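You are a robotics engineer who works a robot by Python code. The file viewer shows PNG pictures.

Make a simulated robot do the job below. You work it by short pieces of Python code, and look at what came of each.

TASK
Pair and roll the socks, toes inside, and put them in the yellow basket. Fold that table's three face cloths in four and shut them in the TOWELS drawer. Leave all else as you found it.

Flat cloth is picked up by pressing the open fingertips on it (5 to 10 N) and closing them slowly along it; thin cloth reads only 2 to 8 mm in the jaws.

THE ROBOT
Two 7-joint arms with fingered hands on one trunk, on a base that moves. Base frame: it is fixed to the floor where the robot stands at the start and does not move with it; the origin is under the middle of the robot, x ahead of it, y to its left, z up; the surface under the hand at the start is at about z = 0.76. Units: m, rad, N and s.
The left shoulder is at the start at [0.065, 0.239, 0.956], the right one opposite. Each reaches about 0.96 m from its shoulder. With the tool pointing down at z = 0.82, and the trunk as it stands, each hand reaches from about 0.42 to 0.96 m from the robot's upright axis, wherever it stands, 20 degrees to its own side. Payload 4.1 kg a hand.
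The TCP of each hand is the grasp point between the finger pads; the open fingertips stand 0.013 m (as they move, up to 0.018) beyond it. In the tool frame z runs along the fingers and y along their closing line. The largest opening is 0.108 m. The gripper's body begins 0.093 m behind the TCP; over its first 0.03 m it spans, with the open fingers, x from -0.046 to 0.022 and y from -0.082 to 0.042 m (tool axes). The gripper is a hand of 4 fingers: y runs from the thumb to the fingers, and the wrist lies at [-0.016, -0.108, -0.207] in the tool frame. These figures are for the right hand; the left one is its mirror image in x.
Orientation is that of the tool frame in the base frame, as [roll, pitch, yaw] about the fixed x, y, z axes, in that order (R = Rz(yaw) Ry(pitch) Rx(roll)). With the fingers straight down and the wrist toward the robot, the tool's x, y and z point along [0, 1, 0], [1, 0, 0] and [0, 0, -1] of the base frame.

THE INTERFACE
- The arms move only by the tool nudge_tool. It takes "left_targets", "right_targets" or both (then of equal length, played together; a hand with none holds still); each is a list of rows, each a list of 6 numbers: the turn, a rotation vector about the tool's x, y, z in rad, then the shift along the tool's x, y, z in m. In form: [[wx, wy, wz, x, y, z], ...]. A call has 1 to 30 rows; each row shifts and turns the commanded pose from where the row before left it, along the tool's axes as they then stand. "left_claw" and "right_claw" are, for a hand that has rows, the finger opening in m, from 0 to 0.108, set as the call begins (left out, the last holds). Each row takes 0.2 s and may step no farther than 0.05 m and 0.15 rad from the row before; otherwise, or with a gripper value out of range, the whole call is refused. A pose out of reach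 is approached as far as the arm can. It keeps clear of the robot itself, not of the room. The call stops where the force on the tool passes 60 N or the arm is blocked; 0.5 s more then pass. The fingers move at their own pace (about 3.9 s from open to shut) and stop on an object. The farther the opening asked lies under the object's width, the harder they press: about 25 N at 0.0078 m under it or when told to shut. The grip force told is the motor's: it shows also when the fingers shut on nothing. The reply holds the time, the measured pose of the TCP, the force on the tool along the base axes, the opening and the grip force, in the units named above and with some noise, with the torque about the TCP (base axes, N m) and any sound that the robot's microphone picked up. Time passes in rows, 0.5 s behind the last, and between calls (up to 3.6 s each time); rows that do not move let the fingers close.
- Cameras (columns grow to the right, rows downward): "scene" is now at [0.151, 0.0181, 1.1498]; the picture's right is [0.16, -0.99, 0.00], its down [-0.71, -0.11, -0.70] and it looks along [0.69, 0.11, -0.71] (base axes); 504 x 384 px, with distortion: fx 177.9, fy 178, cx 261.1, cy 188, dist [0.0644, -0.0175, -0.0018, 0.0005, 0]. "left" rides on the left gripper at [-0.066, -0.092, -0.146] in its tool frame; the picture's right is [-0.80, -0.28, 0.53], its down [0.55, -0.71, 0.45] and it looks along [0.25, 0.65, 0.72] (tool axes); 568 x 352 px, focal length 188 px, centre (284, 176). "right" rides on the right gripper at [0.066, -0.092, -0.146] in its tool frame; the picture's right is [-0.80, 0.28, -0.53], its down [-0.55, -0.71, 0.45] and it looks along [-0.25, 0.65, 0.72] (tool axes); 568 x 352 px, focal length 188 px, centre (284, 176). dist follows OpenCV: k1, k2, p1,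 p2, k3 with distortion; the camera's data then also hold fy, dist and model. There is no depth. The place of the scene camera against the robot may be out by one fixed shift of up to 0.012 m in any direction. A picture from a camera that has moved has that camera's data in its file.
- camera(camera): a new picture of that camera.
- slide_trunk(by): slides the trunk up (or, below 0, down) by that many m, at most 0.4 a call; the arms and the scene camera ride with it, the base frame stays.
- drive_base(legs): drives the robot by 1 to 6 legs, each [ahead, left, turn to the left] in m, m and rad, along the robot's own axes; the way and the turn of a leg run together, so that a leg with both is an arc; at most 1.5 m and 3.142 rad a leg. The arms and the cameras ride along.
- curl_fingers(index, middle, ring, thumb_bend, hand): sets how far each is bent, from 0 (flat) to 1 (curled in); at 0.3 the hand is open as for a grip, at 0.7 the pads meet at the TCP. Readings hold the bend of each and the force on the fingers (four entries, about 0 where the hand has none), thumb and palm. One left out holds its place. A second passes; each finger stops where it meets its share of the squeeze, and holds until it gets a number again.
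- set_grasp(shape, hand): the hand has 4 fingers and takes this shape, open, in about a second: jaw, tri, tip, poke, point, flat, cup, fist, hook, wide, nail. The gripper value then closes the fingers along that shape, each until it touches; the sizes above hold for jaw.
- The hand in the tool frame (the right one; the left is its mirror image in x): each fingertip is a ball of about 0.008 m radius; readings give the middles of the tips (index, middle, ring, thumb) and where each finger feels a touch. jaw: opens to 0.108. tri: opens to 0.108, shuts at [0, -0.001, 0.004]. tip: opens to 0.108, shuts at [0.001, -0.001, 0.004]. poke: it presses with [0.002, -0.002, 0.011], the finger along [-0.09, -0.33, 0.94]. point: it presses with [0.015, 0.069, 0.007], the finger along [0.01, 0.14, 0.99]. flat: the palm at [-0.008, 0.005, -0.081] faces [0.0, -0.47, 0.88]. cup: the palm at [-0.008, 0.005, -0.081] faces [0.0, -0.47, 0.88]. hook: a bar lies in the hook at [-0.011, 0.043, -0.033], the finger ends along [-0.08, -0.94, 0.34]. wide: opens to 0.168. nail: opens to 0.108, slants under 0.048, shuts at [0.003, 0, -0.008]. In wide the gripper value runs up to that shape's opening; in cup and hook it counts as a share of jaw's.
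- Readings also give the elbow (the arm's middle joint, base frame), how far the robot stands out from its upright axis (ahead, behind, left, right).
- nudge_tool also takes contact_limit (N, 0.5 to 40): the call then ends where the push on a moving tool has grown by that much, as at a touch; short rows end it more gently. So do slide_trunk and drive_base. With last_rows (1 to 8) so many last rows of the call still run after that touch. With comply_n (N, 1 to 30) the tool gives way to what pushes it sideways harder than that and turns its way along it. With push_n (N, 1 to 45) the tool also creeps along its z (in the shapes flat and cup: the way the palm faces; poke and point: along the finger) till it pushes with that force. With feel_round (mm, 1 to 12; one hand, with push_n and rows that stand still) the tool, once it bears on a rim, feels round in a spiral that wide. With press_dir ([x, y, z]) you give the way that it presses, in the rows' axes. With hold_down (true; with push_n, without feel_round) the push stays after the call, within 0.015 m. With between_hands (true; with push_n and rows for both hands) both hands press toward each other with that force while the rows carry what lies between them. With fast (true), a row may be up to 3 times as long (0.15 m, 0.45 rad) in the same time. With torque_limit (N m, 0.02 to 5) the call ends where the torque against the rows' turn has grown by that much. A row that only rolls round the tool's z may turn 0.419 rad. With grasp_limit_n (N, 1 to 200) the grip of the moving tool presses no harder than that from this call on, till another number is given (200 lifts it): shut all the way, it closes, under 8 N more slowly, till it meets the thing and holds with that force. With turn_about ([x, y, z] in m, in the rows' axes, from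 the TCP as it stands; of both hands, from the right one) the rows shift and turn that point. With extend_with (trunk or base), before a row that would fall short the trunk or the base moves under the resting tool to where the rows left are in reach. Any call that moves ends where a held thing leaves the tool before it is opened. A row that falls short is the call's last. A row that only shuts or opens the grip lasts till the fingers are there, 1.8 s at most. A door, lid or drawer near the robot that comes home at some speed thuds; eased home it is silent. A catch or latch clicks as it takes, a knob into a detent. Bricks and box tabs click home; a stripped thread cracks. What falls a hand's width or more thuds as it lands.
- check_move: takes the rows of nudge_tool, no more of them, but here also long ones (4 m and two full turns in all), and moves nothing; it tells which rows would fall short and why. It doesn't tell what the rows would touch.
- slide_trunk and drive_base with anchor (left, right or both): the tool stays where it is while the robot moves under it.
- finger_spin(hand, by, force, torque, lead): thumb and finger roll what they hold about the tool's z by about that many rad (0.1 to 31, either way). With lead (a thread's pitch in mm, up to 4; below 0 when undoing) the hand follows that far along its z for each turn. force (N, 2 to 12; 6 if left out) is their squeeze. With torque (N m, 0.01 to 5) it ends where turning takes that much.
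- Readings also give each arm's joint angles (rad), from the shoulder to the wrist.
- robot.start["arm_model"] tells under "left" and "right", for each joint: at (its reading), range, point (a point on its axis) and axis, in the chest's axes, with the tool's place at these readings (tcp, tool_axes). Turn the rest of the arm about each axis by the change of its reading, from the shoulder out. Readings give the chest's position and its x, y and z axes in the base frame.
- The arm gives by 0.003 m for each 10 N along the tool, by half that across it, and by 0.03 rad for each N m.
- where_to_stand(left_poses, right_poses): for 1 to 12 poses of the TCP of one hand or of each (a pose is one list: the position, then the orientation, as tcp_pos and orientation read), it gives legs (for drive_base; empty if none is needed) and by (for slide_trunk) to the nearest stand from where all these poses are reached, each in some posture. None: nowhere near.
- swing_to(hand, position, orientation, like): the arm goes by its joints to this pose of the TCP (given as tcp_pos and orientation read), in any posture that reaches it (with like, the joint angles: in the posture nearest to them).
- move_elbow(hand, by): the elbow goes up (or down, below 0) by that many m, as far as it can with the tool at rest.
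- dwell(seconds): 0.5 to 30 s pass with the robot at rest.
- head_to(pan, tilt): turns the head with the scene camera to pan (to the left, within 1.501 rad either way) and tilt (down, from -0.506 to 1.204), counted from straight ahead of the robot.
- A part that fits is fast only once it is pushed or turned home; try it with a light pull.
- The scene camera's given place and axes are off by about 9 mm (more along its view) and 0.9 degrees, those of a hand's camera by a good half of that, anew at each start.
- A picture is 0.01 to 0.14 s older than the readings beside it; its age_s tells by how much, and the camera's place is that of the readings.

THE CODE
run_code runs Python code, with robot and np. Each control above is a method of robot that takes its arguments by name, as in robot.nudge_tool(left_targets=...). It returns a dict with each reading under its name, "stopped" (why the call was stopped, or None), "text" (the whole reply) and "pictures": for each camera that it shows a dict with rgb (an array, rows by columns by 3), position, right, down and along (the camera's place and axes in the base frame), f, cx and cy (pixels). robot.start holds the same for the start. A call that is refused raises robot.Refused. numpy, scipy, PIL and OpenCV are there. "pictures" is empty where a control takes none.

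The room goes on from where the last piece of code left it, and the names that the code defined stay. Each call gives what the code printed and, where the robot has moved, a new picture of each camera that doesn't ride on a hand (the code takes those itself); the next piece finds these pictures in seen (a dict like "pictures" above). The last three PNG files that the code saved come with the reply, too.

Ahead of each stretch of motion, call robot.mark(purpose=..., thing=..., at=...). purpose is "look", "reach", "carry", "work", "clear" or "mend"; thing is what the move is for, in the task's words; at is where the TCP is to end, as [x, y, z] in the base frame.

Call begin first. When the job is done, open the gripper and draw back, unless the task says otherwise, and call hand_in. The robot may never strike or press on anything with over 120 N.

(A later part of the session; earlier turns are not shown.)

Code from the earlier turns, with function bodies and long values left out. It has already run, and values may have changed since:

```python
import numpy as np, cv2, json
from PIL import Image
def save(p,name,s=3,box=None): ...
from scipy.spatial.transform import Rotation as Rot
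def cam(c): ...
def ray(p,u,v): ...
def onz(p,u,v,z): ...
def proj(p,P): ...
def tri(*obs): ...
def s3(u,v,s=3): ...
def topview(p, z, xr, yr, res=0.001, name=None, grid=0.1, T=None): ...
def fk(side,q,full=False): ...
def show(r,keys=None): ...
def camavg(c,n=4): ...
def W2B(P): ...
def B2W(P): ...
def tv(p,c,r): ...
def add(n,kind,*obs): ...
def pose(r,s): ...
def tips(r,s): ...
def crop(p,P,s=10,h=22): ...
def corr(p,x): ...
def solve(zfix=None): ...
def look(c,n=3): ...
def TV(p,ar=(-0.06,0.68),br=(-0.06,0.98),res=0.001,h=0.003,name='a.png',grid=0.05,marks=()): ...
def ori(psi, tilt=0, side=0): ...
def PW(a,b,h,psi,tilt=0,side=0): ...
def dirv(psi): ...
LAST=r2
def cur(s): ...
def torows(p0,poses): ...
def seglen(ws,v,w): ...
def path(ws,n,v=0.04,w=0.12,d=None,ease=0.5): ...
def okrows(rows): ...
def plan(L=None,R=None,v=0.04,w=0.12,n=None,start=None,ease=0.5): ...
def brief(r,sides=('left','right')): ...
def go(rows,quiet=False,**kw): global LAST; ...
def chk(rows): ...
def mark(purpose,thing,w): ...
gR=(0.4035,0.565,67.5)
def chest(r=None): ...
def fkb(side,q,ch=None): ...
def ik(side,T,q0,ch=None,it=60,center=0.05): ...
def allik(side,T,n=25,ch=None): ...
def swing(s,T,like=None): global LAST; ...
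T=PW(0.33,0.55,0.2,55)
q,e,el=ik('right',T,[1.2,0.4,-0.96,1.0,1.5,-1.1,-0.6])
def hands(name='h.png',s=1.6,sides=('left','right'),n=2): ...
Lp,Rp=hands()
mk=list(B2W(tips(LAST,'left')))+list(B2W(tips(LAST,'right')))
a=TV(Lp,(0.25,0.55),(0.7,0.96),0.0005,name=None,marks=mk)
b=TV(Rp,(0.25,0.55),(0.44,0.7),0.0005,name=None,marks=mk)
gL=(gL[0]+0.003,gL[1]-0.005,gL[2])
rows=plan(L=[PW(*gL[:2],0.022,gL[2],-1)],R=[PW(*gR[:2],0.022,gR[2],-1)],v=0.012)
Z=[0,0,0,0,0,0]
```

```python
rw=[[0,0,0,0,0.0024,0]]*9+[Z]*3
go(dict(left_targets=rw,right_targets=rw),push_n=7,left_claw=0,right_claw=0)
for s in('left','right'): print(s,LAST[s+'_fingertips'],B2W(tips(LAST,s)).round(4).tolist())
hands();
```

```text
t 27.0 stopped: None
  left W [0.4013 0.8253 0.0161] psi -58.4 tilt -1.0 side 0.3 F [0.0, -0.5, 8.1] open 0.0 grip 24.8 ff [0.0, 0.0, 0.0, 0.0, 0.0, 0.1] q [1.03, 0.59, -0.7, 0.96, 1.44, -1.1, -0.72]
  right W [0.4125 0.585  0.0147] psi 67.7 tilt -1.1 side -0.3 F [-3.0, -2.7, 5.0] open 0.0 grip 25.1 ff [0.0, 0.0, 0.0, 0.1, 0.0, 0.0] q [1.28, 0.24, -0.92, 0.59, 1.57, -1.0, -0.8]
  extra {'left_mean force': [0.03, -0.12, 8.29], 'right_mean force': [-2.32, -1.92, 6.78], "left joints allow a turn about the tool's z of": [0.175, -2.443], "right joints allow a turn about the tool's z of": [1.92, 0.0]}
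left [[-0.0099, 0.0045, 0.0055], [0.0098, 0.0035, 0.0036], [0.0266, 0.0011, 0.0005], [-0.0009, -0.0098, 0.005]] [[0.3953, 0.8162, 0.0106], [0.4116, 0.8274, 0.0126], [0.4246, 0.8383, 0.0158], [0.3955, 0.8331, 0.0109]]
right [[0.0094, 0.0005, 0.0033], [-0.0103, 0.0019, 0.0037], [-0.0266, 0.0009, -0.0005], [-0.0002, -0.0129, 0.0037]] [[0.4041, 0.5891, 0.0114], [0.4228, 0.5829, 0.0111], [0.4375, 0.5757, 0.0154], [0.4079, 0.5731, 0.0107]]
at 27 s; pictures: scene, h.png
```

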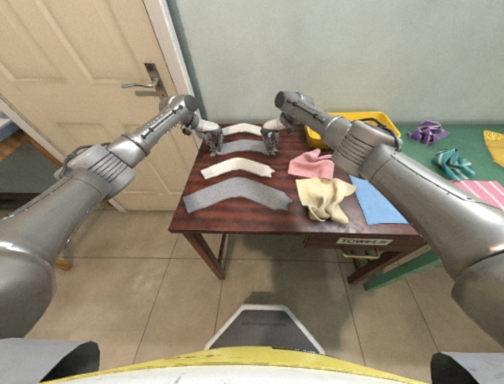

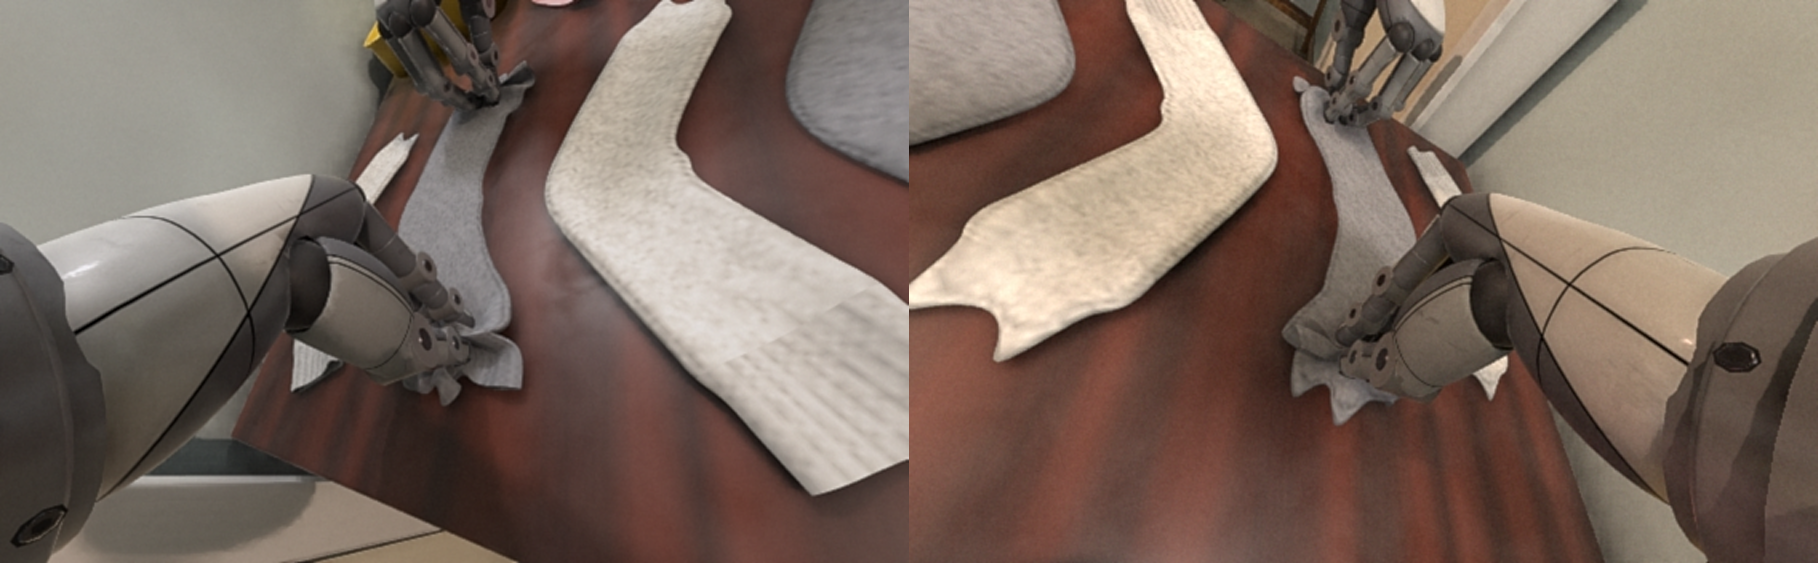

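```python
def wp(s):
    P,R=cur(s); return B2W(P)
pL=wp('left');pR=wp('right')
mark('carry','far grey sock',pR+[-0.27,0,0])
rows=plan(L=[PW(pL[0],pL[1],0.06,gL[2]),PW(pL[0]-0.04,pL[1],0.13,gL[2]),PW(pL[0]-0.19,pL[1],0.14,gL[2])],R=[PW(pR[0],pR[1],0.06,gR[2]),PW(pR[0]-0.04,pR[1],0.13,gR[2]),PW(pR[0]-0.19,pR[1],0.14,gR[2])],v=0.025)
chk(rows); go(rows)
hands(); Sp=look('scene'); save(Sp,'s.png',6,(160,90,330,240))
```

```text
12 rows: every row is in reach
left fingertips at the last pose, as now bent (base frame): [[0.94, 0.895, 0.909], [0.958, 0.903, 0.91], [0.973, 0.911, 0.914], [0.944, 0.91, 0.91]]
right fingertips at the last pose, as now bent (base frame): [[0.911, 0.668, 0.912], [0.929, 0.655, 0.912], [0.94, 0.647, 0.916], [0.911, 0.651, 0.913]]
t 31.1 stopped: None
  left W [0.2113 0.8264 0.1363] psi -58.8 tilt -0.1 side -0.3 F [-0.8, -0.1, -1.2] open 0.0 grip 25.5 ff [0.0, 0.1, 0.1, 0.0, 0.0, 0.0] q [0.74, 1.02, -0.57, 2.0, 1.39, -1.22, -0.1]
  right W [0.2214 0.5851 0.1368] psi 67.7 tilt 0.1 side 0.4 F [-1.1, -1.1, -0.4] open 0.0 grip 24.8 ff [0.1, 0.0, 0.0, 0.0, 0.0, 0.0] q [1.1, 0.73, -0.97, 1.9, 1.27, -1.12, 0.13]
  extra {"left joints allow a turn about the tool's z of": [3.142, -2.618], "right joints allow a turn about the tool's z of": [2.793, -3.142]}
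at 32 s; pictures: scene, h.png, s.png
```

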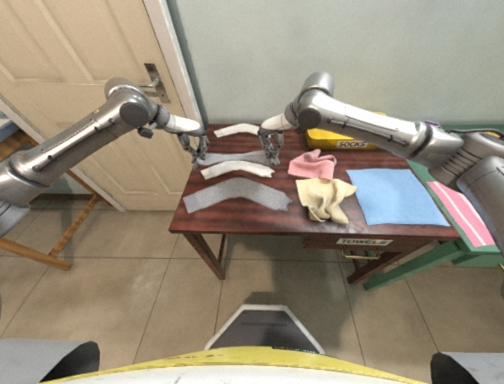

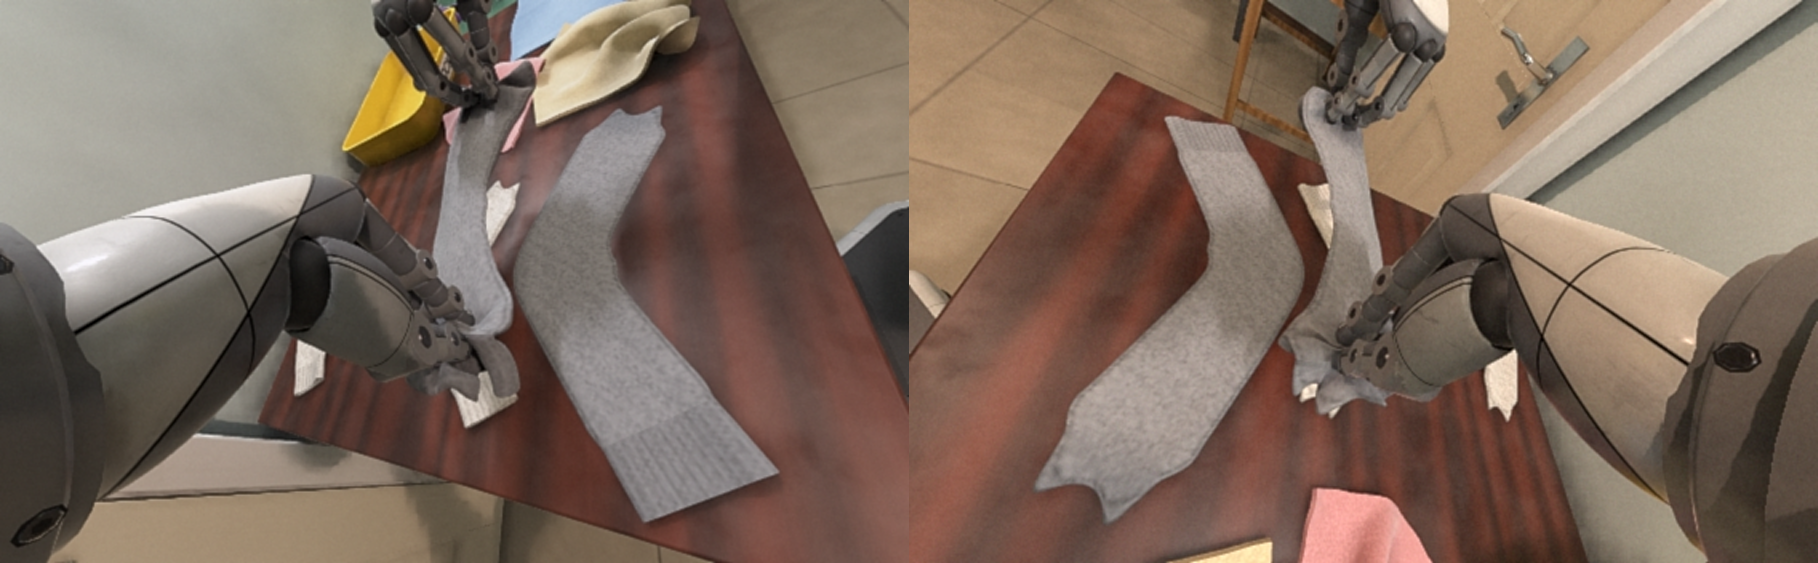

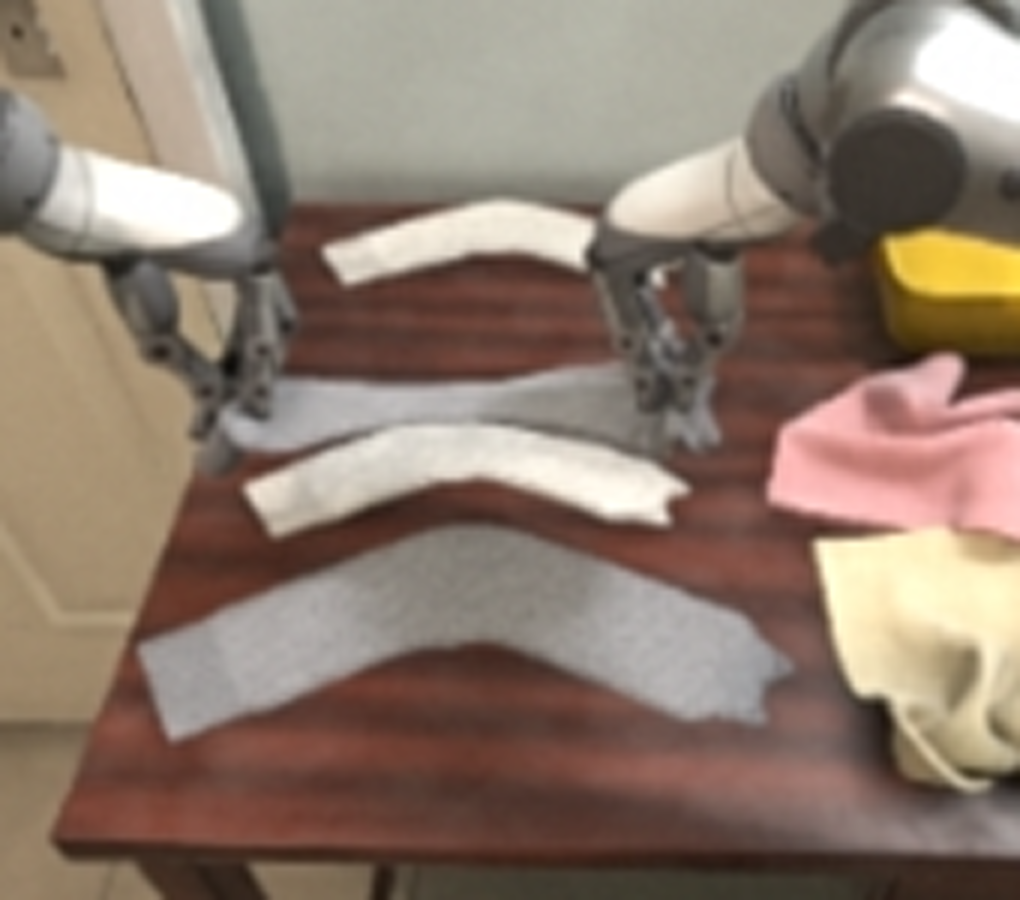

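```python
d=np.array([-0.271,-0.001,0])
qL=pL+d+[0,-0.001,0];qR=pR+d+[0.001,0.003,0]
rows=plan(L=[PW(qL[0]+0.022,qL[1],0.075,gL[2]),PW(qL[0]+0.006,qL[1],0.04,gL[2]),PW(qL[0],qL[1],0.022,gL[2],-1)],R=[PW(qR[0]+0.022,qR[1],0.075,gR[2]),PW(qR[0]+0.006,qR[1],0.04,gR[2]),PW(qR[0],qR[1],0.022,gR[2],-1)],v=0.018)
go(rows)
Lp,Rp=hands(); Sp=look('scene'); TV(Sp,(-0.02,0.4),(0.42,0.96),0.0006,h=0.006);
```

```text
t 34.4 stopped: None
  left W [0.1309 0.8236 0.0209] psi -58.4 tilt -0.6 side 0.1 F [0.6, -0.7, 1.2] open 0.0 grip 25.2 ff [0.0, 0.0, 0.1, 0.0, 0.0, 0.0] q [0.44, 1.03, -0.64, 2.18, 1.13, -1.05, -0.06]
  right W [0.1428 0.5869 0.0224] psi 67.6 tilt -0.9 side -0.4 F [0.5, -0.5, -1.5] open 0.0 grip 24.5 ff [0.0, 0.0, 0.0, 0.1, 0.0, 0.0] q [0.85, 0.73, -1.1, 2.07, 0.92, -1.01, 0.25]
  extra {"left joints allow a turn about the tool's z of": [3.491, -1.571], "right joints allow a turn about the tool's z of": [1.571, -3.491]}
at 34 s; pictures: scene, h.png, a.png
```

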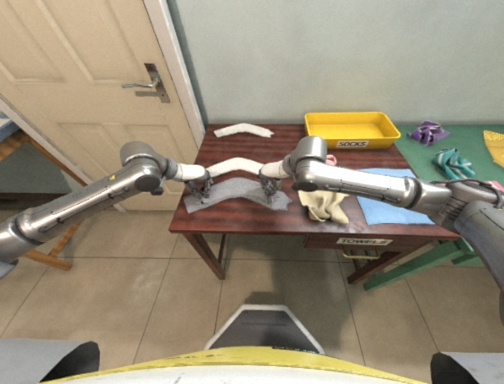

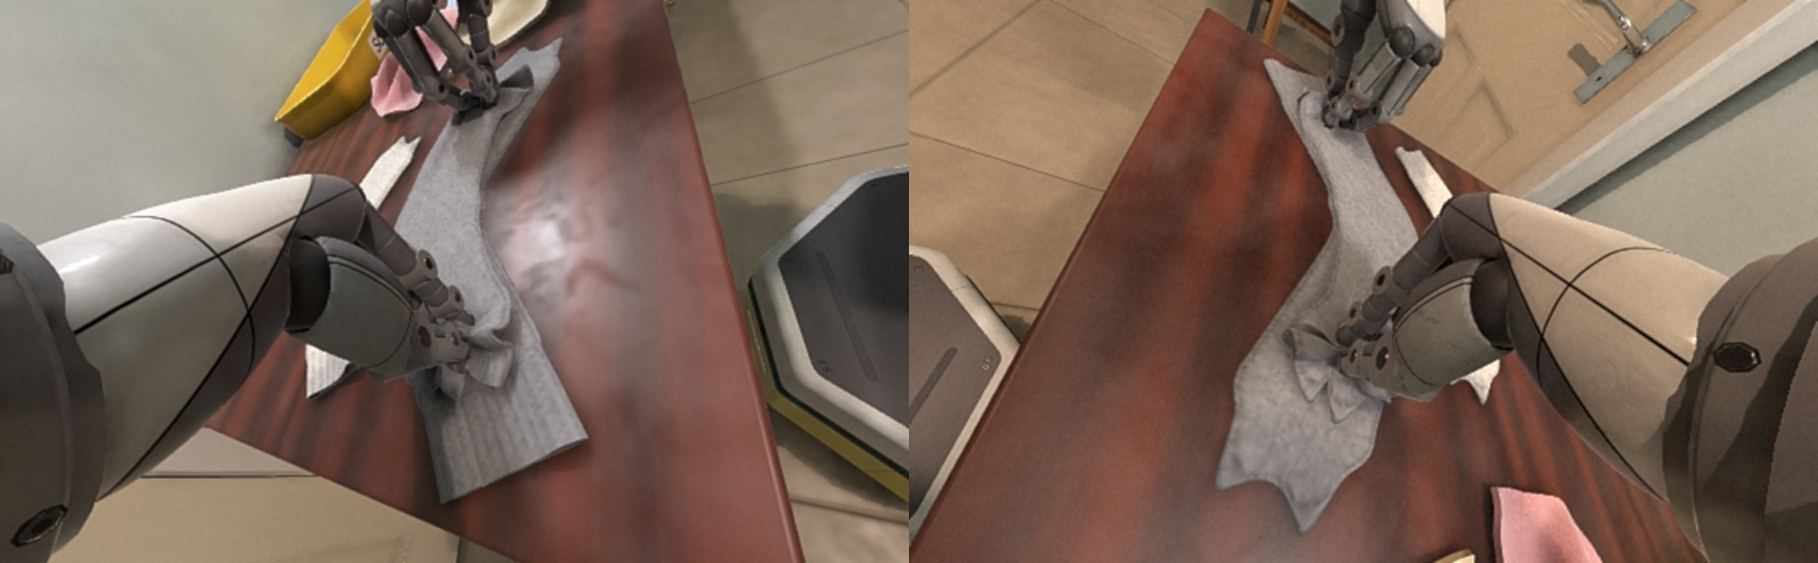

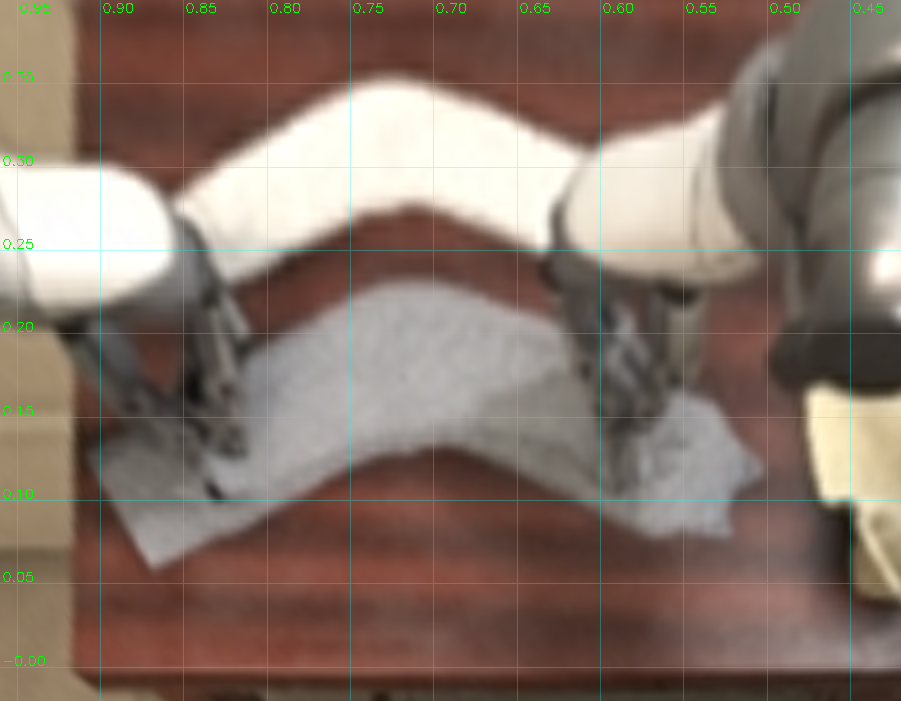

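```python
mark('clear','far grey sock',qR)
rw=[[0,0,0,0,-0.0012,0.001]]*2+[[0,0,0,0,-0.0026,0]]*8
rwR=[[0,0,0,0,-0.0012,0.0015]]*2+[[0,0,0,0,-0.0026,0]]*8
go(dict(left_targets=rw,right_targets=rwR),left_claw=0.052,right_claw=0.052)
Lp,Rp=hands();
```

```text
t 36.9 stopped: None
  left W [0.1193 0.8432 0.019 ] psi -58.5 tilt -0.7 side 0.2 F [-0.6, -0.5, -0.2] open 0.0522 grip 0.0 ff [0.0, 0.0, 0.0, 0.0, 0.1, 0.1] q [0.39, 1.08, -0.61, 2.2, 1.16, -1.02, -0.09]
  right W [0.1342 0.5656 0.0183] psi 67.6 tilt -1.0 side -0.4 F [-0.3, -2.0, 0.8] open 0.051 grip 0.1 ff [0.0, 0.0, 0.0, 0.0, 0.0, 0.0] q [0.82, 0.78, -1.09, 2.11, 0.92, -1.0, 0.24]
  extra {"left joints allow a turn about the tool's z of": [3.491, -1.571], "right joints allow a turn about the tool's z of": [1.571, -3.491]}
at 37 s; pictures: scene, h.png
```

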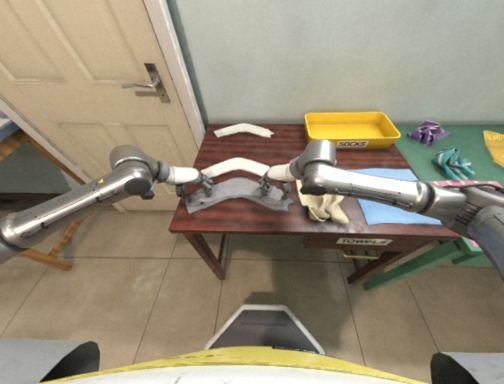

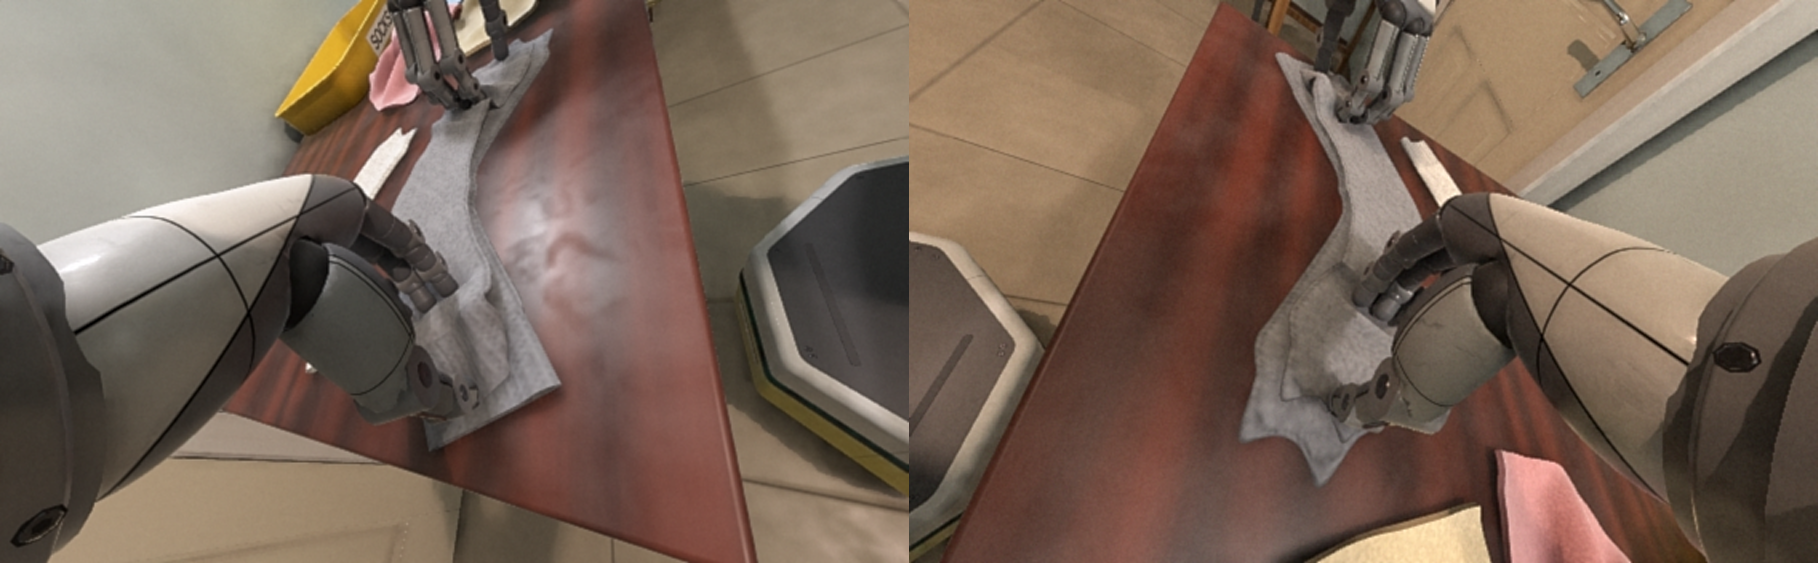

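```python
def zoom(ps,P,name='z.png',h=90,s=4.5):
    ims=[]
    for p in ps:
        Q=P[p['name']] if isinstance(P,dict) else P
        hh=h if p['name']!='scene' else int(h/2.5)
        c=proj(p,W2B(Q))[0].round().astype(int); c=np.clip(c,hh,[p['rgb'].shape[1]-hh,p['rgb'].shape[0]-hh])
        im=cv2.resize(p['rgb'][c[1]-hh:c[1]+hh,c[0]-hh:c[0]+hh],(int(2*h*s),)*2,interpolation=cv2.INTER_CUBIC).astype(np.float32)
        lo,hi=np.percentile(im,[0.5,99.5]); ims.append(np.clip((im-lo)/(hi-lo)*255,0,255).astype(np.uint8))
    Image.fromarray(np.hstack(ims)).save(name)
Lp=look('left',6);Rp=look('right',6)
zoom([Lp,Rp],dict(left=wp('left'),right=wp('right')),h=80,s=5)
zoom([Lp,Rp],dict(left=wp('right'),right=wp('left')),'z2.png',h=45,s=8)
```

```text
at 37 s; pictures: z.png, z2.png
```

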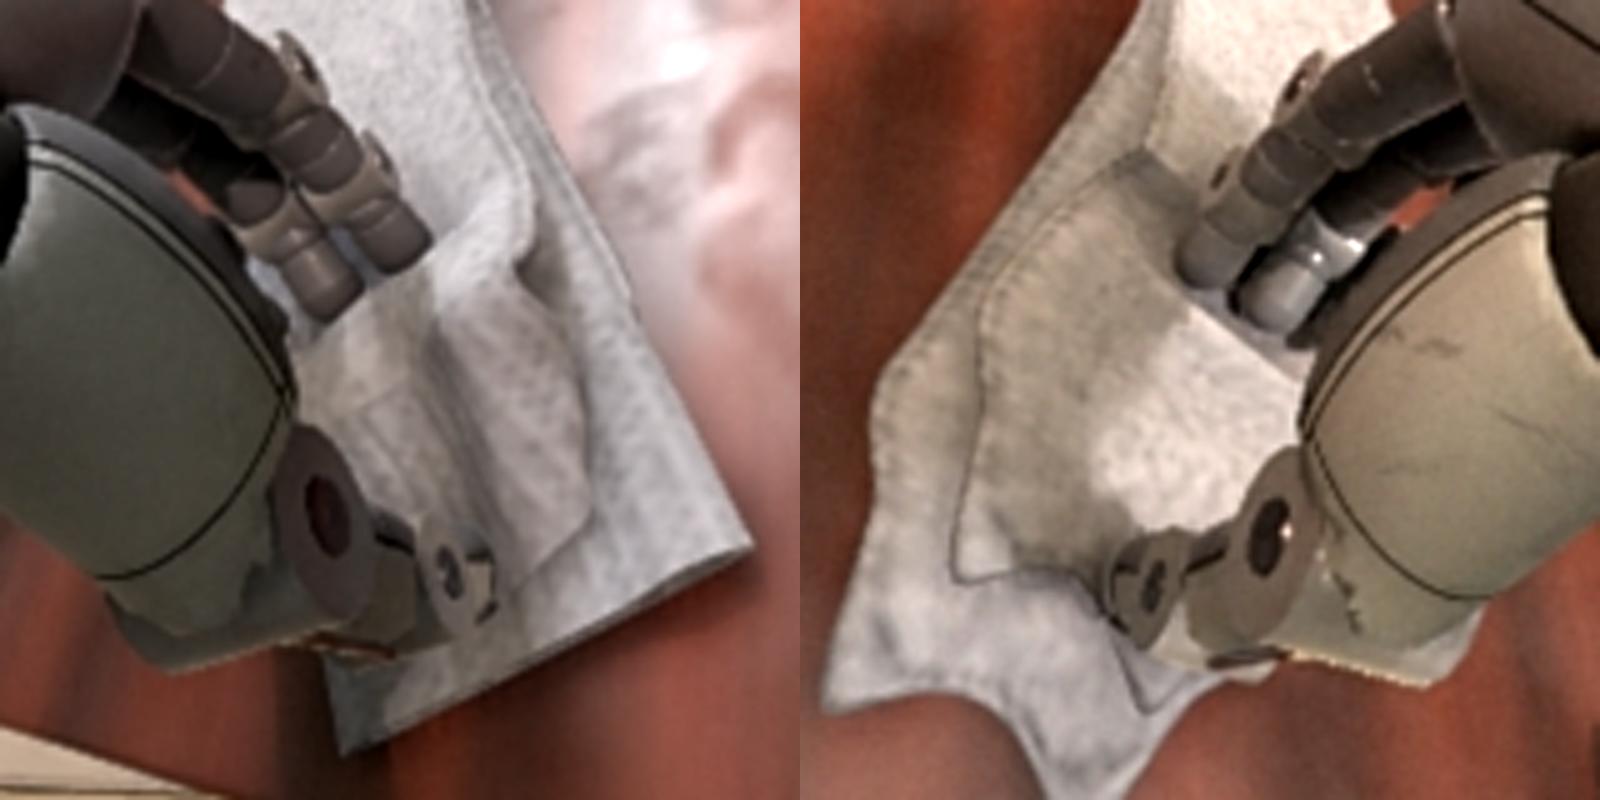

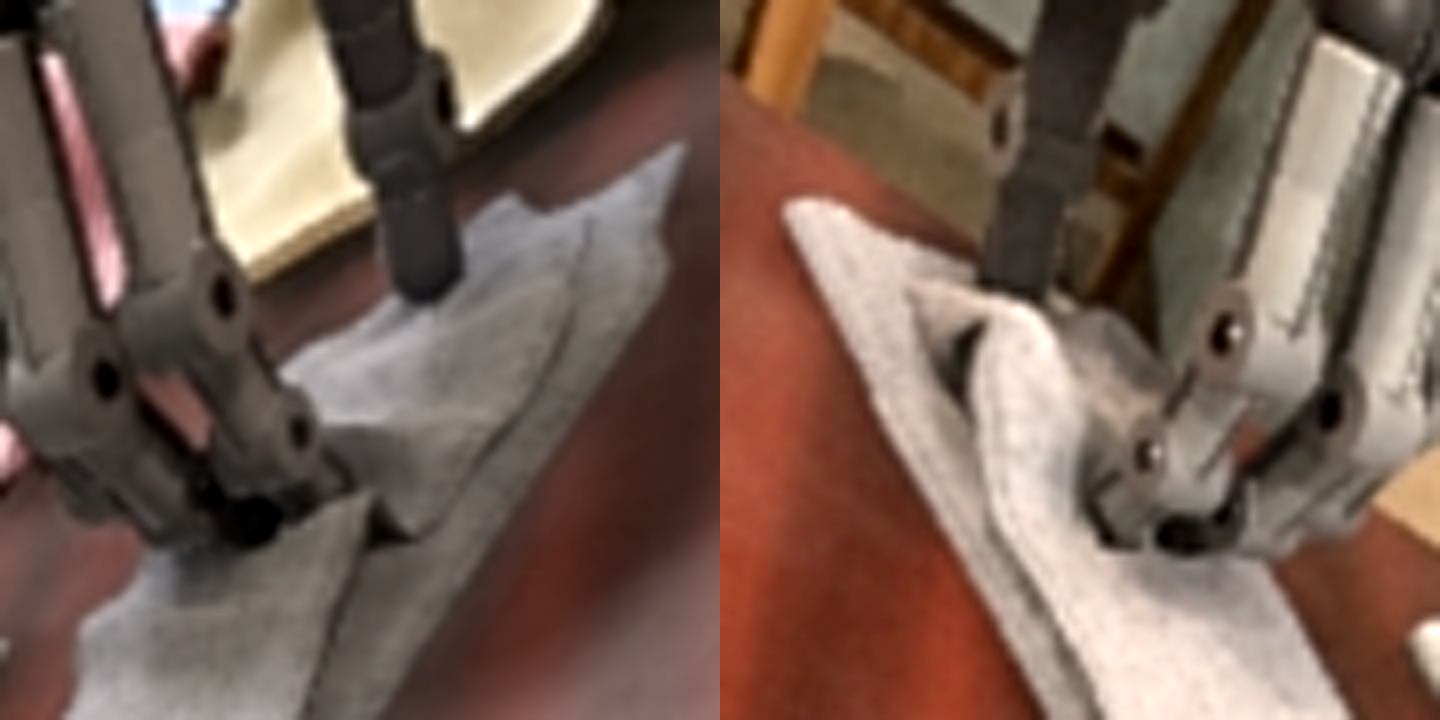

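```python
pL=wp('left');pR=wp('right')
mark('reach','toes of the grey pair',(0.125,0.545,0.04))
rows=plan(L=[PW(*(pL-dirv(gL[2])*0.015+[0,0,0.004]),gL[2]),PW(*(pL-dirv(gL[2])*0.025+[0,0,0.03]),gL[2]),PW(0.12,0.85,0.09,-70)],
          R=[PW(*(pR-dirv(gR[2])*0.015+[0,0,0.004]),gR[2]),PW(*(pR-dirv(gR[2])*0.022+[0,0,0.018]),gR[2]),PW(0.124,0.542,0.045,gR[2])],v=0.012)
go(rows)
Lp=look('left',4);Rp=look('right',4);Sp=look('scene',4)
zoom([Lp,Rp],dict(left=[0.12,0.8,0],right=[0.13,0.56,0]),h=100,s=4)
mk=list(B2W(tips(LAST,'right')))
a=TV(Lp,(0.02,0.28),(0.48,0.94),0.0005,h=0.006,name=None,marks=mk);b=TV(Rp,(0.02,0.28),(0.48,0.94),0.0005,h=0.006,name=None,marks=mk)
Image.fromarray(np.vstack([a,b])).save('a.png')
```

```text
t 38.9 stopped: None
  left W [0.1196 0.8502 0.0897] psi -70.1 tilt -0.2 side 0.2 F [-0.3, 0.1, -1.4] open 0.0522 grip 0.2 ff [0.0, 0.1, 0.0, 0.0, 0.0, 0.0] q [0.53, 1.18, -0.55, 2.2, 1.49, -1.11, -0.3]
  right W [0.1243 0.542  0.045 ] psi 67.3 tilt -0.1 side 0.2 F [-0.2, -0.4, -2.5] open 0.051 grip 0.1 ff [0.0, 0.0, 0.1, 0.1, 0.1, 0.0] q [0.84, 0.86, -1.06, 2.19, 0.99, -1.02, 0.25]
  extra {"left joints allow a turn about the tool's z of": [3.142, -1.745], "right joints allow a turn about the tool's z of": [1.396, -3.491]}
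at 39 s; pictures: scene, z.png, a.png
```

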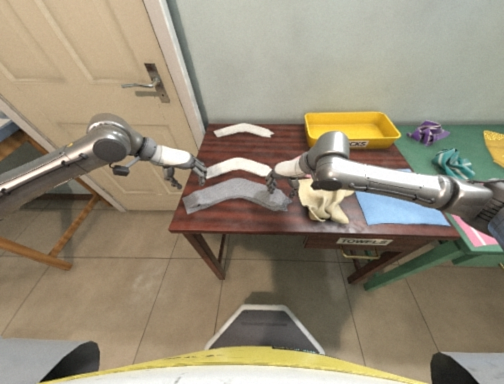

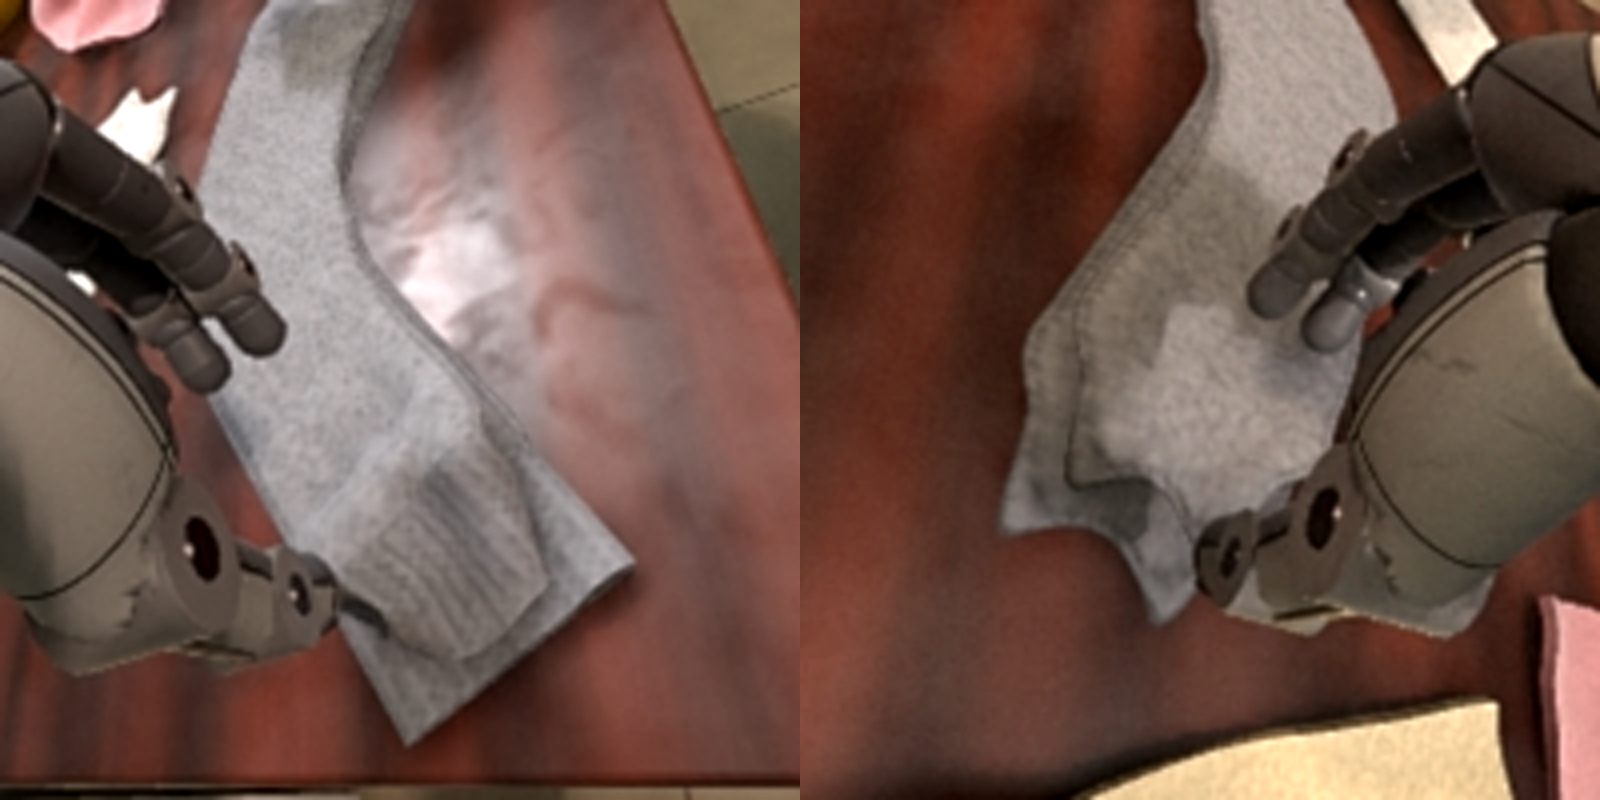

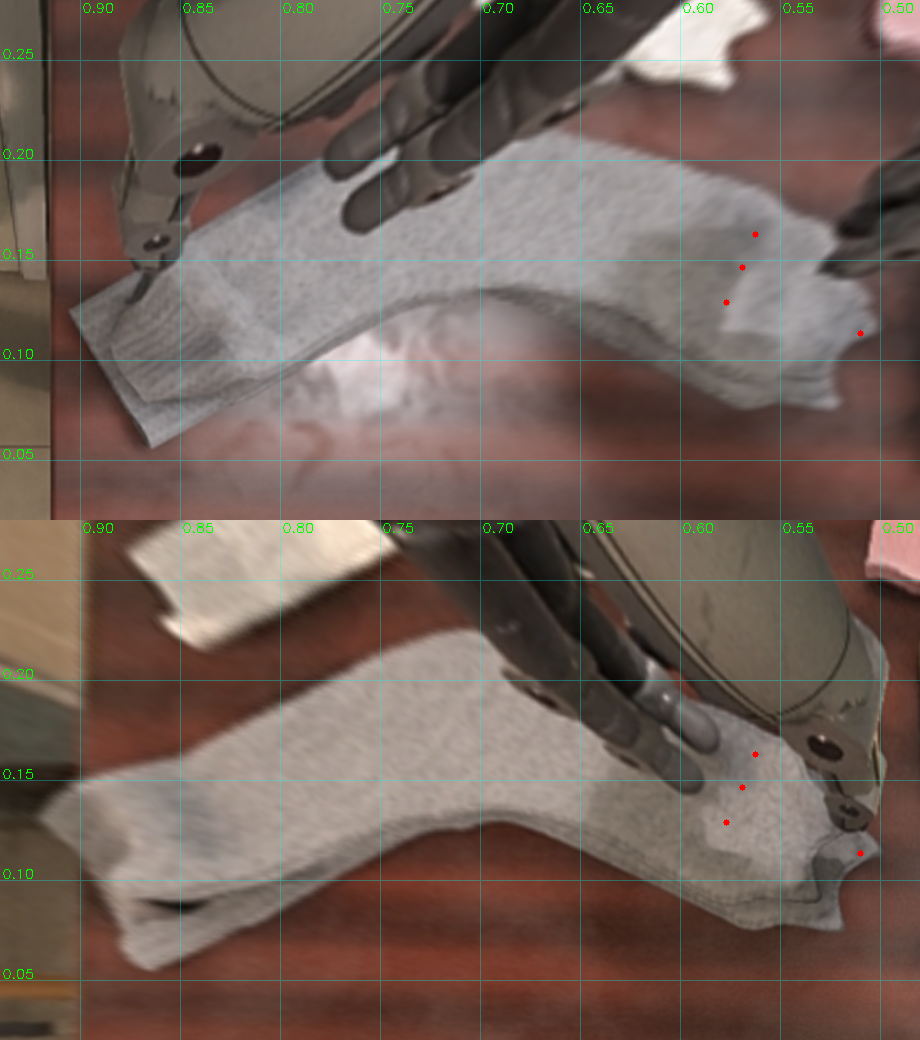

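```python
mark('reach','toes of the grey pair',(0.126,0.534,0.016))
go(plan(R=[PW(0.126,0.534,0.024,67.5,-1)],v=0.007,n=4),right_claw=0.032,quiet=True)
go(dict(right_targets=[Z]*6),push_n=7)
Rp1=look('right',2)
mark('work','toes of the grey pair',(0.133,0.551,0.016))
go(dict(right_targets=[[0,0,0,0,0.003,0]]*6+[Z]*3),push_n=7,right_claw=0)
print(LAST['right_fingertips'])
Rp=look('right',3);Lp=look('left',3)
zoom([Rp1,Rp,Lp],wp('right'),h=60,s=5)
```

```text
t 41.4 stopped: None
  right W [0.1254 0.5345 0.0156] psi 67.4 tilt -1.1 side -0.2 F [-0.9, 0.0, 6.6] open 0.0316 grip 0.2 ff [0.0, 0.0, 0.0, 0.0, 0.0, 0.0] q [0.78, 0.86, -1.08, 2.15, 0.95, -0.96, 0.2]
  extra {'left_mean force': [-0.29, 0.16, -1.34], 'right_mean force': [-0.08, -0.75, 2.37], "right joints allow a turn about the tool's z of": [1.571, -3.491]}
t 43.7 stopped: None
  right W [0.1332 0.5508 0.0165] psi 67.4 tilt -0.9 side -0.3 F [-1.6, 0.2, 7.6] open 0.0 grip 24.8 ff [0.0, 0.0, 0.0, 0.1, 0.0, 0.1] q [0.8, 0.81, -1.08, 2.12, 0.94, -0.98, 0.22]
  extra {'left_mean force': [-0.87, 0.0, -1.27], 'right_mean force': [-1.46, 0.21, 6.39], "right joints allow a turn about the tool's z of": [1.571, -3.491]}
[[0.0103, 0.0027, 0.0045], [-0.0097, 0.006, 0.0049], [-0.0281, -0.0004, 0.0005], [0.001, -0.0097, 0.0044]]
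at 44 s; pictures: scene, z.png
```

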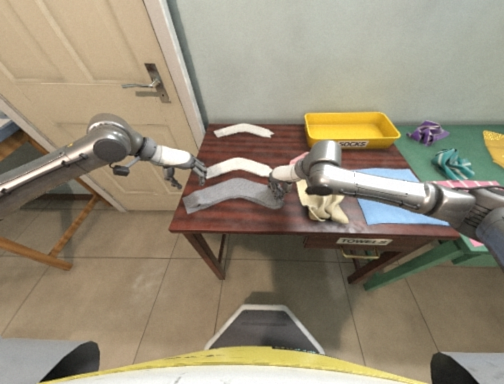

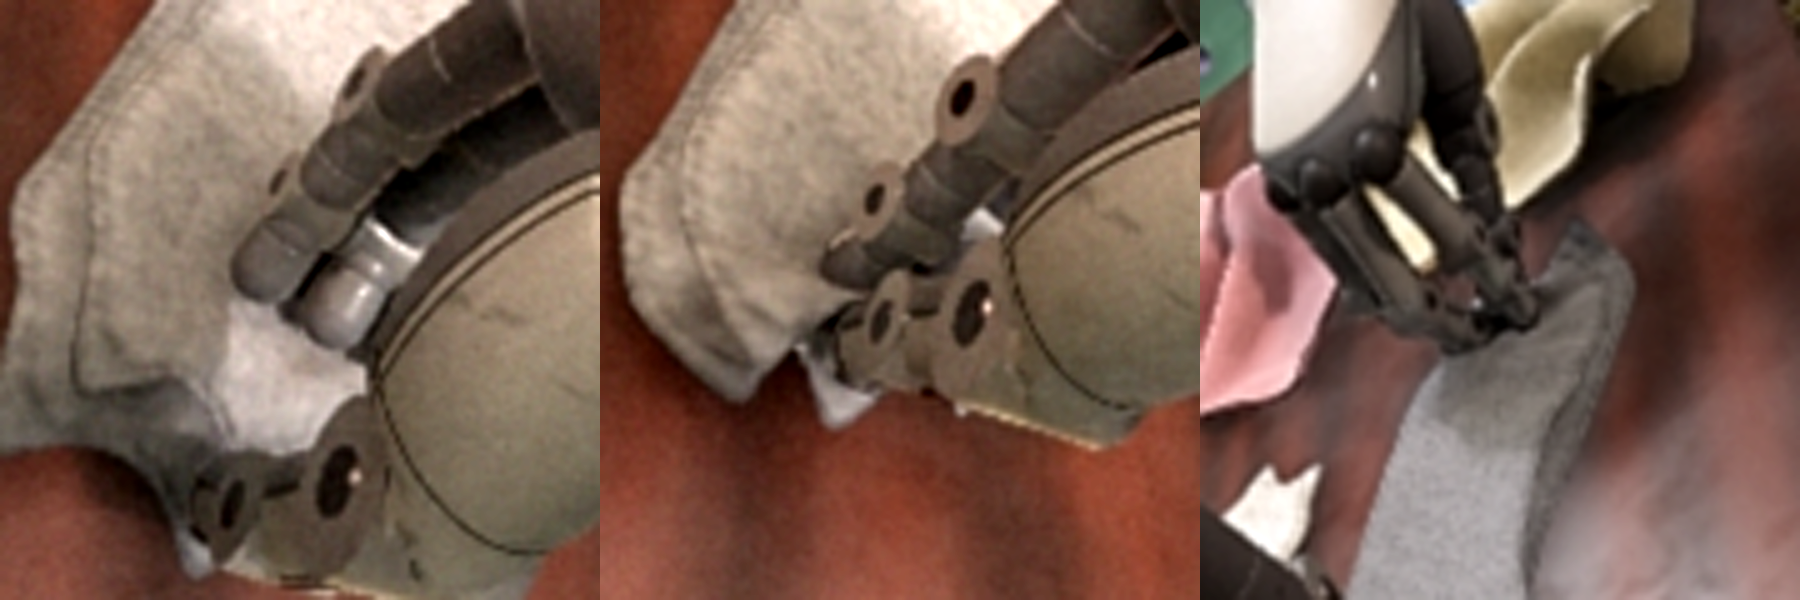

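```python
p0=wp('right');u=dirv(67.5)
def U(p0,psi,du,h,tilt,side=0,hpsi=None): 
    p=np.array(p0,float)+dirv(psi)*du; return PW(p[0],p[1],h,psi if hpsi is None else hpsi,tilt,side)
rows=plan(R=[U(p0,67.5,0.005,0.036,8),U(p0,67.5,0.024,0.052,20),U(p0,67.5,0.046,0.048,30),U(p0,67.5,0.056,0.036,30)],v=0.01,w=0.08)
mark('work','toes of the grey pair',p0+u*0.056+[0,0,0.02])
chk(rows);go(rows)
Rp=look('right',3);Lp=look('left',3);Sp=look('scene',4)
zoom([Rp,Lp,Sp],wp('right'),h=70,s=4.3)
```

```text
9 rows: every row is in reach
right fingertips at the last pose, as now bent (base frame): [[0.846, 0.696, 0.806], [0.863, 0.688, 0.804], [0.878, 0.675, 0.81], [0.848, 0.683, 0.812]]
t 46.0 stopped: None
  right W [0.1538 0.6027 0.0324] psi 67.6 tilt 29.9 side 0.2 F [-0.4, -2.6, -0.9] open 0.0 grip 25.0 ff [0.0, 0.1, 0.0, 0.0, 0.1, 0.0] q [1.19, 0.49, -1.24, 1.77, 1.23, -1.46, 0.3]
  extra {"right joints allow a turn about the tool's z of": [1.92, -1.745]}
at 46 s; pictures: scene, z.png
```

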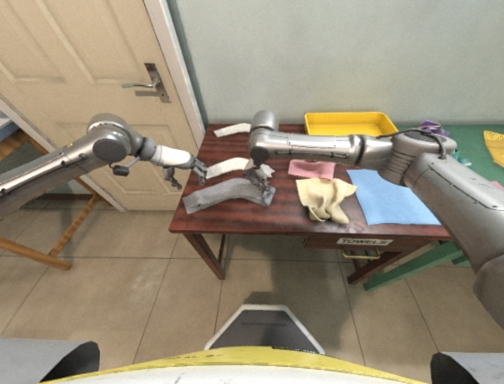

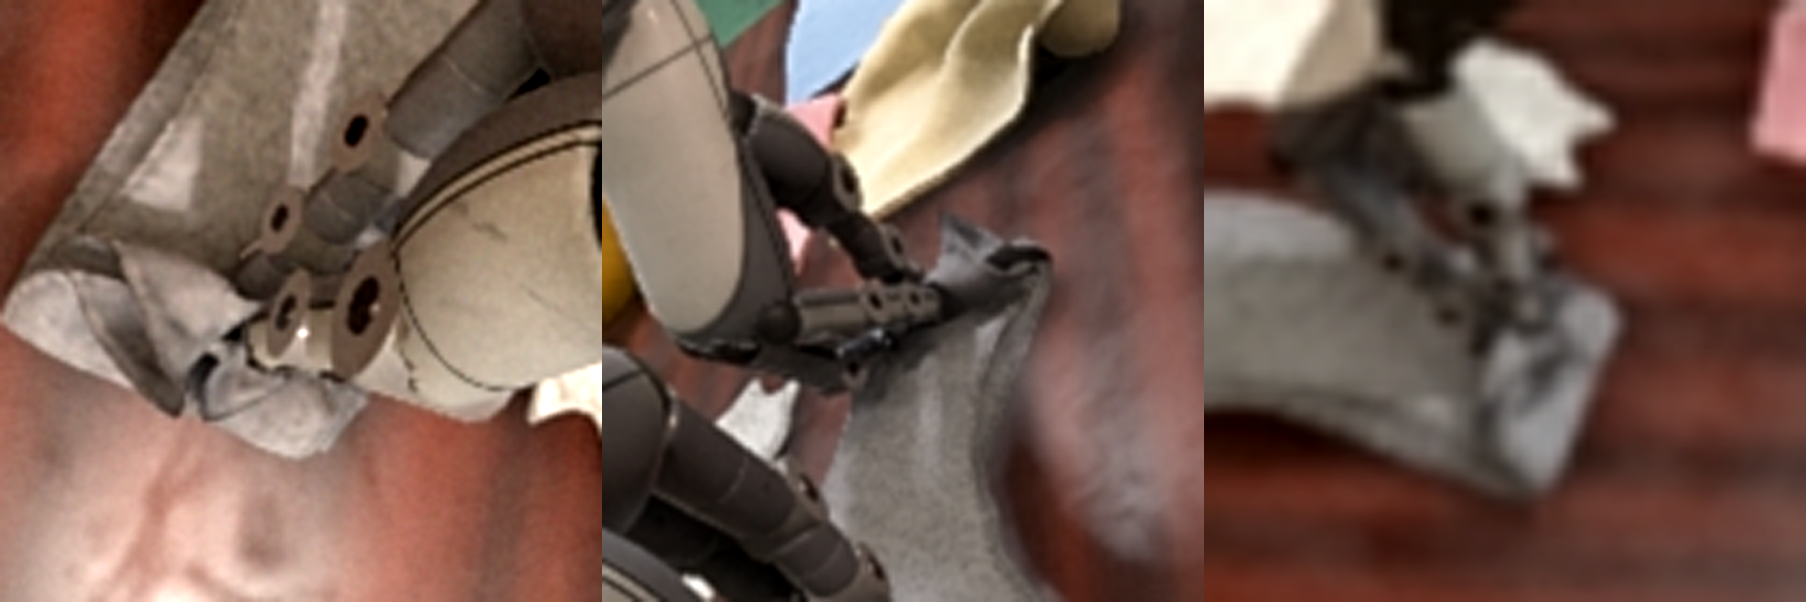

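```python
def tipsW(s): return B2W(tips(LAST,s))
th=tipsW('right')[3]; print(tipsW('right').round(3))
# thumb stays over the toe and sinks, while the hand rights itself and the fingers open forward
def tcp_for(thumb,psi,tilt,op,du=0,h=None):
    R=ori(psi,tilt); t=np.array(thumb,float)+dirv(psi)*du
    if h is not None: t[2]=h
    return (W2B(t)-R@np.array([0,-(op/2+0.009),0.004]),R)
ws=[tcp_for(th,67.5,22,0.01,0.003,0.028),tcp_for(th,67.5,10,0.025,0.005,0.023),tcp_for(th,67.5,0,0.04,0.005,0.022)]
go(plan(R=ws,n=8,ease=0),right_claw=0.04)
print(tipsW('right').round(3))
Rp=look('right',3);Lp=look('left',3);Sp=look('scene',4)
zoom([Rp,Lp,Sp],wp('right'),h=70,s=4.3)
TV(Sp,(0.02,0.28),(0.48,0.94),0.0005,h=0.012);
```

```text
[[0.144 0.607 0.027]
 [0.164 0.602 0.025]
 [0.18  0.591 0.032]
 [0.149 0.595 0.033]]
t 48.1 stopped: None
  right W [0.1628 0.6259 0.0261] psi 67.6 tilt 0.3 side -0.1 F [-1.2, -1.8, 1.1] open 0.0394 grip 0.0 ff [0.1, 0.0, 0.0, 0.0, 0.1, 0.0] q [0.93, 0.62, -1.12, 1.96, 0.94, -1.04, 0.26]
  extra {"right joints allow a turn about the tool's z of": [1.571, -3.316]}
[[0.165 0.655 0.021]
 [0.183 0.646 0.022]
 [0.199 0.641 0.026]
 [0.153 0.6   0.024]]
at 48 s; pictures: scene, z.png, a.png
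```

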